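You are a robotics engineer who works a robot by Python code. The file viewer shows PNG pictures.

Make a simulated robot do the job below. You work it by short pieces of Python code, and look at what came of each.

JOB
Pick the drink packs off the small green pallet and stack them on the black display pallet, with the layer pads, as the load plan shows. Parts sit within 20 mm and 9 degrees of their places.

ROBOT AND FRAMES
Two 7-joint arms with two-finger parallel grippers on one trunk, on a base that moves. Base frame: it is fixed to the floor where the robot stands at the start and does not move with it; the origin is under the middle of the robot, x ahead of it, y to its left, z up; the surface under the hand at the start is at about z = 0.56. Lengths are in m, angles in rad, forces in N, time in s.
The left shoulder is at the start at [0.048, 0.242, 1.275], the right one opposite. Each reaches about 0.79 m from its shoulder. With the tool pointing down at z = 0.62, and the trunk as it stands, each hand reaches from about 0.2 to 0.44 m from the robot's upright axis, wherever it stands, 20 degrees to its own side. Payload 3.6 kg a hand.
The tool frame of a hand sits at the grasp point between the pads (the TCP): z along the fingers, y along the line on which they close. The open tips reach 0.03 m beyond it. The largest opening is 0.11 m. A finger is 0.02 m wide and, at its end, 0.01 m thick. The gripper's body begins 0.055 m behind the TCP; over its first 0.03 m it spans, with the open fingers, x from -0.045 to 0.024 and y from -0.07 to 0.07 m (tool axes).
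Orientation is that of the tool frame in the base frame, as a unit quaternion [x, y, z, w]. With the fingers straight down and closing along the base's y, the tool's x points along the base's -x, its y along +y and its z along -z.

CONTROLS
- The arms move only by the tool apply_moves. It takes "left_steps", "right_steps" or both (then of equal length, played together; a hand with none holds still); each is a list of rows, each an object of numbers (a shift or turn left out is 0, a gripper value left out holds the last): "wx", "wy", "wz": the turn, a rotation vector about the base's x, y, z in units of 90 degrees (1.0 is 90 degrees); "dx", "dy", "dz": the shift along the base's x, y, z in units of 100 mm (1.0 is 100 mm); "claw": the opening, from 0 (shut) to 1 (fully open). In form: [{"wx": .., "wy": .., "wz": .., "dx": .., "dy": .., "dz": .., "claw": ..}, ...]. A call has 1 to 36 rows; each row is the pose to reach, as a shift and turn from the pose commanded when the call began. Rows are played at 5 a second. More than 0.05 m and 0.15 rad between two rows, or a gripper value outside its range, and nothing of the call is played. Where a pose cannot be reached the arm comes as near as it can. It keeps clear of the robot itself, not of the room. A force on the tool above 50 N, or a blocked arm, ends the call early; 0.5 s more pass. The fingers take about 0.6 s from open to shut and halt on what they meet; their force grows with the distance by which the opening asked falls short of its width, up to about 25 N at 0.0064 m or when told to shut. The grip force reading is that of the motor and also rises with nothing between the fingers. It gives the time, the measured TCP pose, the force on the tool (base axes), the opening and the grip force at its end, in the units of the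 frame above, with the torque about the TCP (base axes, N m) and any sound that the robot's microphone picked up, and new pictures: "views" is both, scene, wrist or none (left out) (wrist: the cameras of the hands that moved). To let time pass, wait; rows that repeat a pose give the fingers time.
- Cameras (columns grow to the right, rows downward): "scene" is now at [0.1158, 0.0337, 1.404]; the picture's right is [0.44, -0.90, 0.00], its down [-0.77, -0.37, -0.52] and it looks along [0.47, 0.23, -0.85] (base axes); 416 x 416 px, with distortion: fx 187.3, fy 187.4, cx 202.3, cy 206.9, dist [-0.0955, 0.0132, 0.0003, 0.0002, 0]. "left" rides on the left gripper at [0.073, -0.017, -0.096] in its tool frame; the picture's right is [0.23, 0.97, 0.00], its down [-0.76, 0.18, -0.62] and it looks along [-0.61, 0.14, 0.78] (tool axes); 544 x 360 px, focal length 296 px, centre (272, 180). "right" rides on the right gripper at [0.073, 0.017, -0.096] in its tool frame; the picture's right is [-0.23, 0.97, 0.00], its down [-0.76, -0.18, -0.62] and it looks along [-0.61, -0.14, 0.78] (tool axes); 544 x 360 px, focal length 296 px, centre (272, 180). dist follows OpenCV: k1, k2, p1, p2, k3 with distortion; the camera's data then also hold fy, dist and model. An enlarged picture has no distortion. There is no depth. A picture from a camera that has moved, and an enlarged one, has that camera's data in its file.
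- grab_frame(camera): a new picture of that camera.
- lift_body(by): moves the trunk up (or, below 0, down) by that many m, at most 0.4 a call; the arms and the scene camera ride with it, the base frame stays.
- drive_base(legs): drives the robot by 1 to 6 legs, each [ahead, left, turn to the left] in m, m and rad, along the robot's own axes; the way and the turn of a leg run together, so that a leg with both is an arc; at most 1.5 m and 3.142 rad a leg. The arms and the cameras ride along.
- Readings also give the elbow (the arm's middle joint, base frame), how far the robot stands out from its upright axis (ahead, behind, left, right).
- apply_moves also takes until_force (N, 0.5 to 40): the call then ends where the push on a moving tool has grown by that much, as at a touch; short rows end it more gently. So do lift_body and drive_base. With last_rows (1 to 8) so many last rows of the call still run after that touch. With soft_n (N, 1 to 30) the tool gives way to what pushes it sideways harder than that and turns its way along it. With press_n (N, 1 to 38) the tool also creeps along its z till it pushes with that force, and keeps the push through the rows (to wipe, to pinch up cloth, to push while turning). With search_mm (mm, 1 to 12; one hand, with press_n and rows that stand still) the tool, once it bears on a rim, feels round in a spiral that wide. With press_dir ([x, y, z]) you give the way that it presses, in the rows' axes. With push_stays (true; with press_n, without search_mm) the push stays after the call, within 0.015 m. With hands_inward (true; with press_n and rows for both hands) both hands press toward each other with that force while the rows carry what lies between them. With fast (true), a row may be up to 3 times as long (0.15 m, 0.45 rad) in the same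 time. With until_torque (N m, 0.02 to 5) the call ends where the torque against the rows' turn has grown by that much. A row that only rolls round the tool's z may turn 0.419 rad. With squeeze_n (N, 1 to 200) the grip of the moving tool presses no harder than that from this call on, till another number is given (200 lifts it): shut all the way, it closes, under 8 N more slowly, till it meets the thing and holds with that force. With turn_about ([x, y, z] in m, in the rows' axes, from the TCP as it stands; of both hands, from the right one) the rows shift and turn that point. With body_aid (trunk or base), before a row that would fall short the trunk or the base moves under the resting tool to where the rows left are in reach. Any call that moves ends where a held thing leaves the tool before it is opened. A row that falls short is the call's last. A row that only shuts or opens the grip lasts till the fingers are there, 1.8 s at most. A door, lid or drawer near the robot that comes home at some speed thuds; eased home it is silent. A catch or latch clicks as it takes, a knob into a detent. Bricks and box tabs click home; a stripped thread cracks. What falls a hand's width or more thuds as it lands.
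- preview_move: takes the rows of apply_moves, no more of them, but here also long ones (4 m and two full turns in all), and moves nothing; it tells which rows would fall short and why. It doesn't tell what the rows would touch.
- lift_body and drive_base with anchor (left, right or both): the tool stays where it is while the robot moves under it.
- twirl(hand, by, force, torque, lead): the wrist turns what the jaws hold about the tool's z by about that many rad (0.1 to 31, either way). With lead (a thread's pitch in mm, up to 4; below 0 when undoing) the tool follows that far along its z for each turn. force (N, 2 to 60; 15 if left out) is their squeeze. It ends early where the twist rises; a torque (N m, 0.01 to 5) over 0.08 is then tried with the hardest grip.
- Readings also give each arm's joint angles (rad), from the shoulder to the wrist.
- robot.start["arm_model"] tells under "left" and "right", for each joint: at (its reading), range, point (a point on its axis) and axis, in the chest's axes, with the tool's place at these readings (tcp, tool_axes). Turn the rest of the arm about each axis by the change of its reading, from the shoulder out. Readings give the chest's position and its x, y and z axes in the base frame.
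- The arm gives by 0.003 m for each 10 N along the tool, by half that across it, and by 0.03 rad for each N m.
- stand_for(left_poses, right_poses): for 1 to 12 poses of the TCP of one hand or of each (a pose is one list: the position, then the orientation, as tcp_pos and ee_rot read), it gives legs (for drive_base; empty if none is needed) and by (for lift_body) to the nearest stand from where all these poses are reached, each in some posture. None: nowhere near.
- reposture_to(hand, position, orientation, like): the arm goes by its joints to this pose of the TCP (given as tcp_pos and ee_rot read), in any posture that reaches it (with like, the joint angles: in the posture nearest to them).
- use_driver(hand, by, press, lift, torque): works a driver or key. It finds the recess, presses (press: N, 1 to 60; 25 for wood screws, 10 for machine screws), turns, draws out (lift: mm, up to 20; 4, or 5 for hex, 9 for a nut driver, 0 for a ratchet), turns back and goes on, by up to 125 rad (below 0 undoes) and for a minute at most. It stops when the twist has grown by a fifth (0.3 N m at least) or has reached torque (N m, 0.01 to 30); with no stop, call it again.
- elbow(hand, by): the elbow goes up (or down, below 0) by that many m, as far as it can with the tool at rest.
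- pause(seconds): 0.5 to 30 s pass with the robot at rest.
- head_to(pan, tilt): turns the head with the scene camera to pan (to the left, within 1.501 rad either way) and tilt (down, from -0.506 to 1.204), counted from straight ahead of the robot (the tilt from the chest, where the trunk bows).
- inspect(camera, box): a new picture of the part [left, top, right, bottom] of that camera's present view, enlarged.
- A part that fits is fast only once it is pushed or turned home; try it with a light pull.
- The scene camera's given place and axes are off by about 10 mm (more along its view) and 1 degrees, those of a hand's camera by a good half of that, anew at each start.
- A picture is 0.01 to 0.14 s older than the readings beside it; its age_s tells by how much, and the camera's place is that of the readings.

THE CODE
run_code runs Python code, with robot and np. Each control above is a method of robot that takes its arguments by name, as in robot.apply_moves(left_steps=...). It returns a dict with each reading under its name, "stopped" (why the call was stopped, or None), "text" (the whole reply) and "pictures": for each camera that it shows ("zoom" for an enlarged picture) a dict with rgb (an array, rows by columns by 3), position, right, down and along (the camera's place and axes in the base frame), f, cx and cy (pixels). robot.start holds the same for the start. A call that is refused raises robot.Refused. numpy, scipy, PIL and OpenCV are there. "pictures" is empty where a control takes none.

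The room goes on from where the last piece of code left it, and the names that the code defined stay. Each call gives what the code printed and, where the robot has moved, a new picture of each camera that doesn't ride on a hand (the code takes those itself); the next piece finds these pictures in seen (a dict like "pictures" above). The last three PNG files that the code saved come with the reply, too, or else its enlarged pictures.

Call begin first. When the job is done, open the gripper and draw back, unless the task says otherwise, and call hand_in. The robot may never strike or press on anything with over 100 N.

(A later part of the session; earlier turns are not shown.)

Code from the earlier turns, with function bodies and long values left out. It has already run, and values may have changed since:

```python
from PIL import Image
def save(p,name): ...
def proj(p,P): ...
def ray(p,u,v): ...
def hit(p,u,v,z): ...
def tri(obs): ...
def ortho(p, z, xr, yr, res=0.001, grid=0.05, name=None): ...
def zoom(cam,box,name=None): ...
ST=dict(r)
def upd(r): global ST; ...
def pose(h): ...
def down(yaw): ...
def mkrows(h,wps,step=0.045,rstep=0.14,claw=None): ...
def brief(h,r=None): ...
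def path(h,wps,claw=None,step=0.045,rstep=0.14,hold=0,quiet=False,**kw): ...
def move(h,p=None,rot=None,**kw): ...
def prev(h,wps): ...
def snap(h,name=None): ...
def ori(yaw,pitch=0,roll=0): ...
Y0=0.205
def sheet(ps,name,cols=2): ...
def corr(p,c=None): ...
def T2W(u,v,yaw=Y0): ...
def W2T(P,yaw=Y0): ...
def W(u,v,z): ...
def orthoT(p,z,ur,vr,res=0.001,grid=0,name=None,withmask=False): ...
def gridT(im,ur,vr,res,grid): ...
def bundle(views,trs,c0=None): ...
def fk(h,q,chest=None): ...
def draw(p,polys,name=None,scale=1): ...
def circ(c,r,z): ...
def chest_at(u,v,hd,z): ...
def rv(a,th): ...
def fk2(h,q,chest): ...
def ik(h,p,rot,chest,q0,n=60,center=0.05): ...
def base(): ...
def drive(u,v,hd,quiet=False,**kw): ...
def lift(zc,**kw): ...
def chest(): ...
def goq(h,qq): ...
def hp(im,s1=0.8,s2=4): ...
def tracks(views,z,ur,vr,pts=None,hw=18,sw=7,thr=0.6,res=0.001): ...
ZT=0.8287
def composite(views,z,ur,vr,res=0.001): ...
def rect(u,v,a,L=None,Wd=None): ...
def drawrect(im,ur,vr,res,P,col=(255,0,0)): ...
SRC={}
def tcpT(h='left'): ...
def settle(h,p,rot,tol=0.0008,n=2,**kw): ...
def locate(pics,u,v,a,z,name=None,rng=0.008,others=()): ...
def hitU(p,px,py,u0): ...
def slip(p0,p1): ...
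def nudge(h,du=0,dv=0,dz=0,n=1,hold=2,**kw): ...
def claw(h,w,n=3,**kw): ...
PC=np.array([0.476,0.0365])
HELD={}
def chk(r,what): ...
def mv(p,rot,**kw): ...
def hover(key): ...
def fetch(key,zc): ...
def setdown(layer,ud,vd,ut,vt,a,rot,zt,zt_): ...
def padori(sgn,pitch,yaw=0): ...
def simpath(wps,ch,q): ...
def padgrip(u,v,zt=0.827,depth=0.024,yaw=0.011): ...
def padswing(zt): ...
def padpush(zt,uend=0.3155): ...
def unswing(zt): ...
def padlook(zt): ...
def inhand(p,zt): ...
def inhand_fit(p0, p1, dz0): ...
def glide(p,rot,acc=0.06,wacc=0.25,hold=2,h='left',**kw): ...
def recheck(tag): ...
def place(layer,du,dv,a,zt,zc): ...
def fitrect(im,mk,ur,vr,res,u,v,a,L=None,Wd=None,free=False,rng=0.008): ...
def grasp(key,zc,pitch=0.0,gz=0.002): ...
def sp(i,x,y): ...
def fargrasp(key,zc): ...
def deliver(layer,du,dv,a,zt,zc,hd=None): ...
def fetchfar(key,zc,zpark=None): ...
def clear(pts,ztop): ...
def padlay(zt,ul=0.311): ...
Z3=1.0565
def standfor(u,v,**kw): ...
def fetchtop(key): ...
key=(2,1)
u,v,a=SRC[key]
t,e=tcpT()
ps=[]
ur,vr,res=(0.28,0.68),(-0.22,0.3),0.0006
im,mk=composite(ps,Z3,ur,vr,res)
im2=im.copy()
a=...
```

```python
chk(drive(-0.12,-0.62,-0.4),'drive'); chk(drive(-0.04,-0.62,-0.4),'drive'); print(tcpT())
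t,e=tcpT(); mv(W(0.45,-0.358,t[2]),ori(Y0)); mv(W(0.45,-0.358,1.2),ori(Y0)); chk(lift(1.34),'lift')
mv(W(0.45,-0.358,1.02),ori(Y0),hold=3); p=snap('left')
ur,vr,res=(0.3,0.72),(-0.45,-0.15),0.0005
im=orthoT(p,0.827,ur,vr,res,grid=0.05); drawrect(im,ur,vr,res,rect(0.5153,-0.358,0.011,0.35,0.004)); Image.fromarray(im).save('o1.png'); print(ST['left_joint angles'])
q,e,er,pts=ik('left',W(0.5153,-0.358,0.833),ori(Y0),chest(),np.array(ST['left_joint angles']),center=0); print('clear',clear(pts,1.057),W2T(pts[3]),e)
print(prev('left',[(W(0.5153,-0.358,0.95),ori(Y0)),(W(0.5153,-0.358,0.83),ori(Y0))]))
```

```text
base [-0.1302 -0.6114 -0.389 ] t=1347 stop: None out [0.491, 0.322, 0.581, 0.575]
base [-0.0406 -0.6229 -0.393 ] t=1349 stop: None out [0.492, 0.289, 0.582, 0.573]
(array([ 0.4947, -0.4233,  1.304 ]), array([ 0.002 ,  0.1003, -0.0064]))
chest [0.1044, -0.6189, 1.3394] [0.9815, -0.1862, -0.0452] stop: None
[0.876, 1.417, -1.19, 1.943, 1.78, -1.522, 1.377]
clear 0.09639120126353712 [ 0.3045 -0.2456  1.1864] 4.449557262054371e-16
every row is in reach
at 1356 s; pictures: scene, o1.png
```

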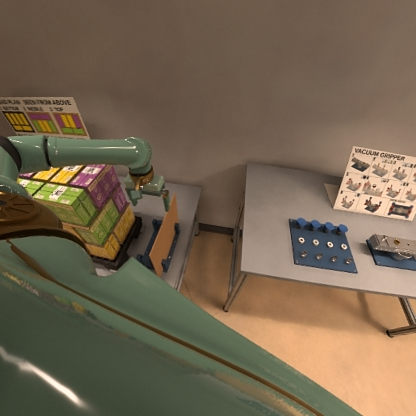

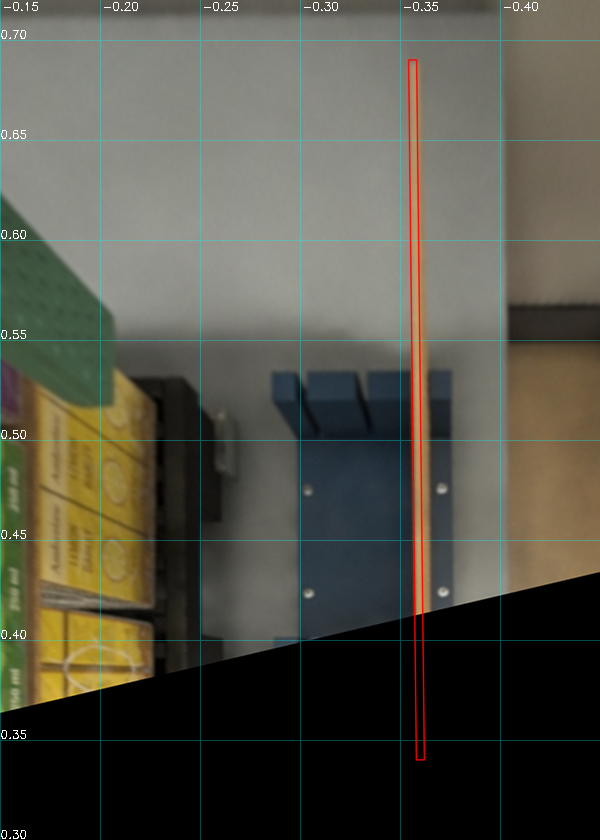

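```python
padgrip(0.5153,-0.3585); print(HELD['depth'],HELD['du'])
chk(lift(1.53),'lift'); t,e=tcpT(); mv(W(t[0],t[1],1.41),ori(Y0+0.011),step=0.02)
chk(drive(-0.30,-0.13,-0.4),'drive'); print(tcpT(),ST['left_joint angles'])
t,e=tcpT(); mv(W(0.23,0.05,1.40),ori(Y0),step=0.02)
padswing(Z3)
padlay(Z3+0.001,ul=0.310); z1=zoom('scene',[130,130,280,280],'z1.png')
```

```text
left t=1362 pos [ 0.5781 -0.2451  0.8314] rpy [ 0.6 -0.2 12.5] F [0.1, 1.9, 0.8] M [0.31, 0.08, -0.1] w 0.0032 g 24.8 stop: None
[ 0.5161 -0.3577  0.8314] [ 0.0097 -0.0031  0.0134]
left t=1366 pos [ 0.5759 -0.2474  0.9156] rpy [-0.2  0.3 12.5] F [0.6, 0.5, 0.1] M [0.0, 0.03, 0.02] w 0.0029 g 25.1 stop: None
[-0.29, -0.33, -0.33]
left t=1369 pos [ 0.5795 -0.2451  1.1387] rpy [-0.2  0.3 12.5] F [-0.8, 0.4, 0.7] M [0.0, 0.05, -0.01] w 0.0029 g 24.9 stop: None
0.025599999999999956 -0.0008008442580648145
chest [0.0906, -0.6153, 1.5277] [0.9825, -0.1864, -0.0038] stop: None
base [-0.299 -0.125 -0.39 ] t=1379 stop: None out [0.467, 0.294, 0.595, 0.574]
(array([0.2566, 0.1375, 1.4112]), array([0.0002, 0.002 , 0.0174])) [1.405, 1.25, -1.121, 1.646, 2.431, -2.374, 1.676]
every row is in reach
left t=1390 pos [0.3022 0.0995 1.2271] rpy [ 89.8   0.1 -78. ] F [-0.1, -0.6, -0.2] M [-0.02, 0.1, 0.02] w 0.0029 g 25.5 stop: None
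[0.374, 0.906, -0.965, 1.737, -0.49, -1.34, 0.709]
[0.3098 0.0362 1.0881]
left t=1396 pos [0.2953 0.0982 1.0595] rpy [ 89.9   0.1 -78.6] F [0.2, -0.4, -0.8] M [0.01, -0.02, 0.0] w 0.0029 g 24.7 stop: None
[0.3091 0.036  1.0595]
at 1396 s; pictures: scene, l.png, z1.png
```

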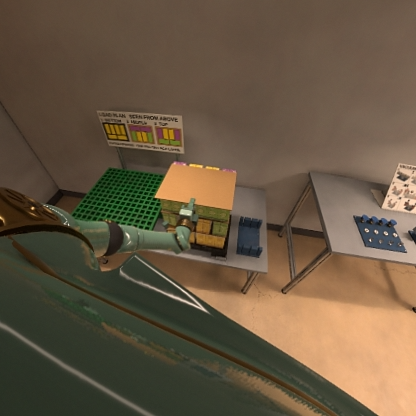

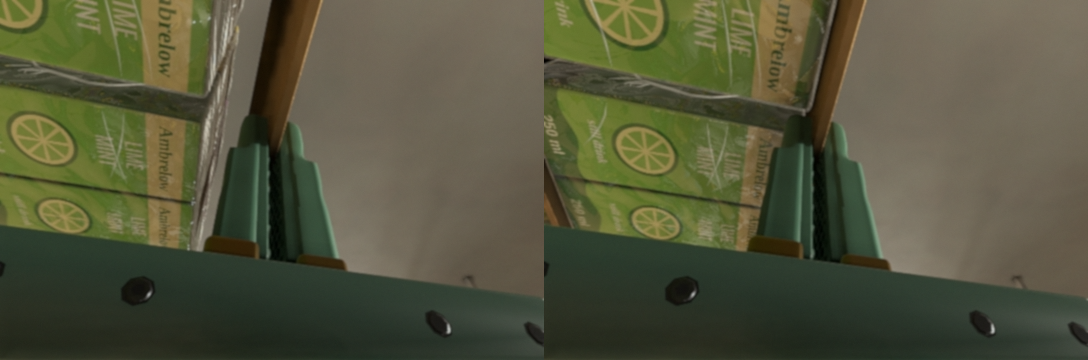

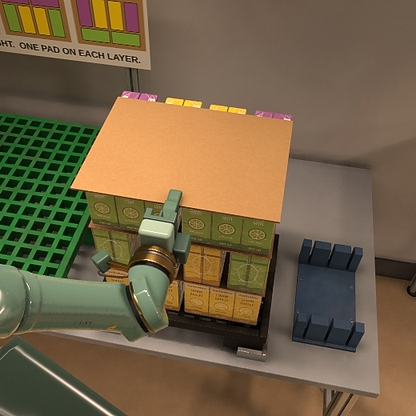

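```python
padpush(Z3+0.0005,uend=0.3145); HELD.clear()
unswing(Z3); chk(drive(-0.15,-0.08,-0.4),'drive'); ps=padlook(Z3); print(ST['left_joint angles'])
```

```text
left t=1405 pos [0.3021 0.0985 1.0638] rpy [ 89.9   0.1 -78.4] F [-1.0, -0.3, 0.9] M [-0.01, -0.01, 0.03] w 0.0 g 18.9 stop: None
[0.3158 0.0349 1.0638]
base [-0.1456 -0.0818 -0.395 ] t=1416 stop: None out [0.468, 0.322, 0.582, 0.574]
[1.309, 0.665, -1.257, 1.545, 2.279, -2.197, 2.021]
at 1419 s; pictures: scene, l.png, o1.png
```

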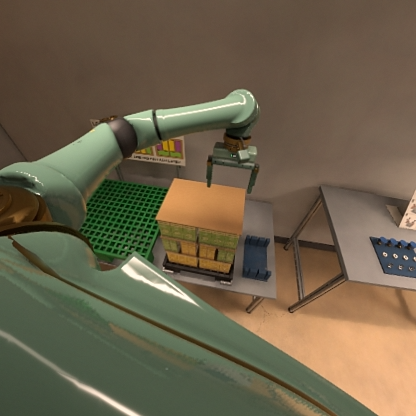

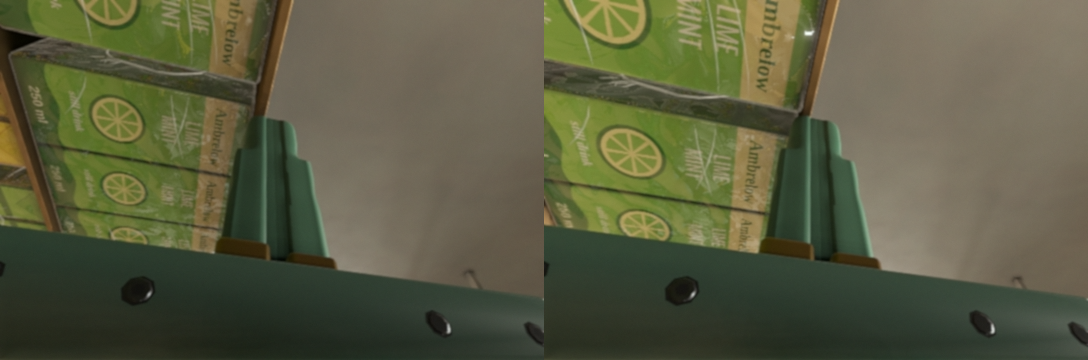

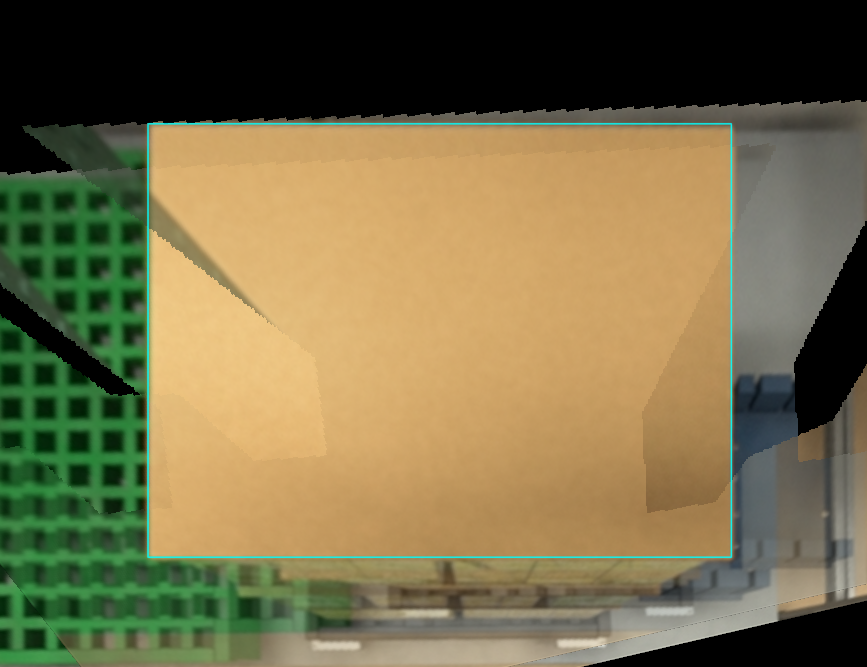

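```python
chk(drive(-0.33,0.0,-0.2),'drive')
mv(W(0.08,0.42,1.30),ori(Y0),claw=1); chk(lift(1.28),'lift')
upd(robot.head_to(pan=0.3,tilt=0.55)); upd(robot.pause(seconds=3))
s=snap('scene'); c0=proj(s,W(0.45,0.036,0.86)); print(c0)
z1=zoom('scene',[c0[0]-75,c0[1]-75,c0[0]+75,c0[1]+75],'z1.png')
brief('left'); brief('right')
```

```text
base [-0.3314  0.002  -0.197 ] t=1422 stop: None out [0.545, 0.272, 0.486, 0.575]
chest [-0.2991, -0.066, 1.2827] [0.9971, 0.0106, -0.0756] stop: None
[210.0635 244.8013]
left t=1432 pos [-0.0091  0.4275  1.06  ] rpy [ 0.1 -0.  11.9] F [-1.3, 0.3, 0.6] M [0.0, 0.0, 0.03] w 0.1098 g 0.1 stop: None
right t=1432 pos [-0.1622 -0.5834  1.1024] rpy [  0.    0.  -85.4] F [0.1, 0.1, -0.6] M [0.0, -0.01, 0.01] w 0.1099 g 0.1 stop: None
at 1432 s; pictures: scene, z1.png
```

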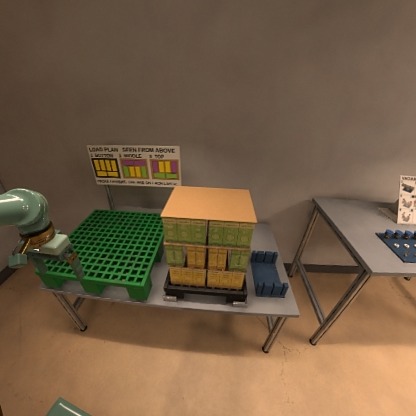

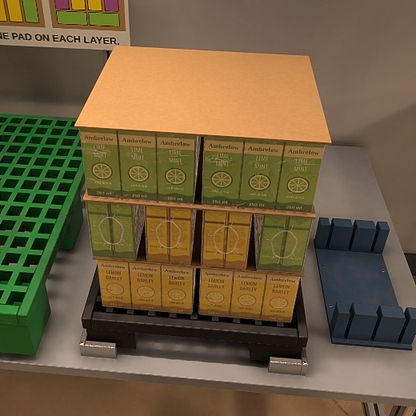

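Request:
hand_in()

```text
Handed in.
```

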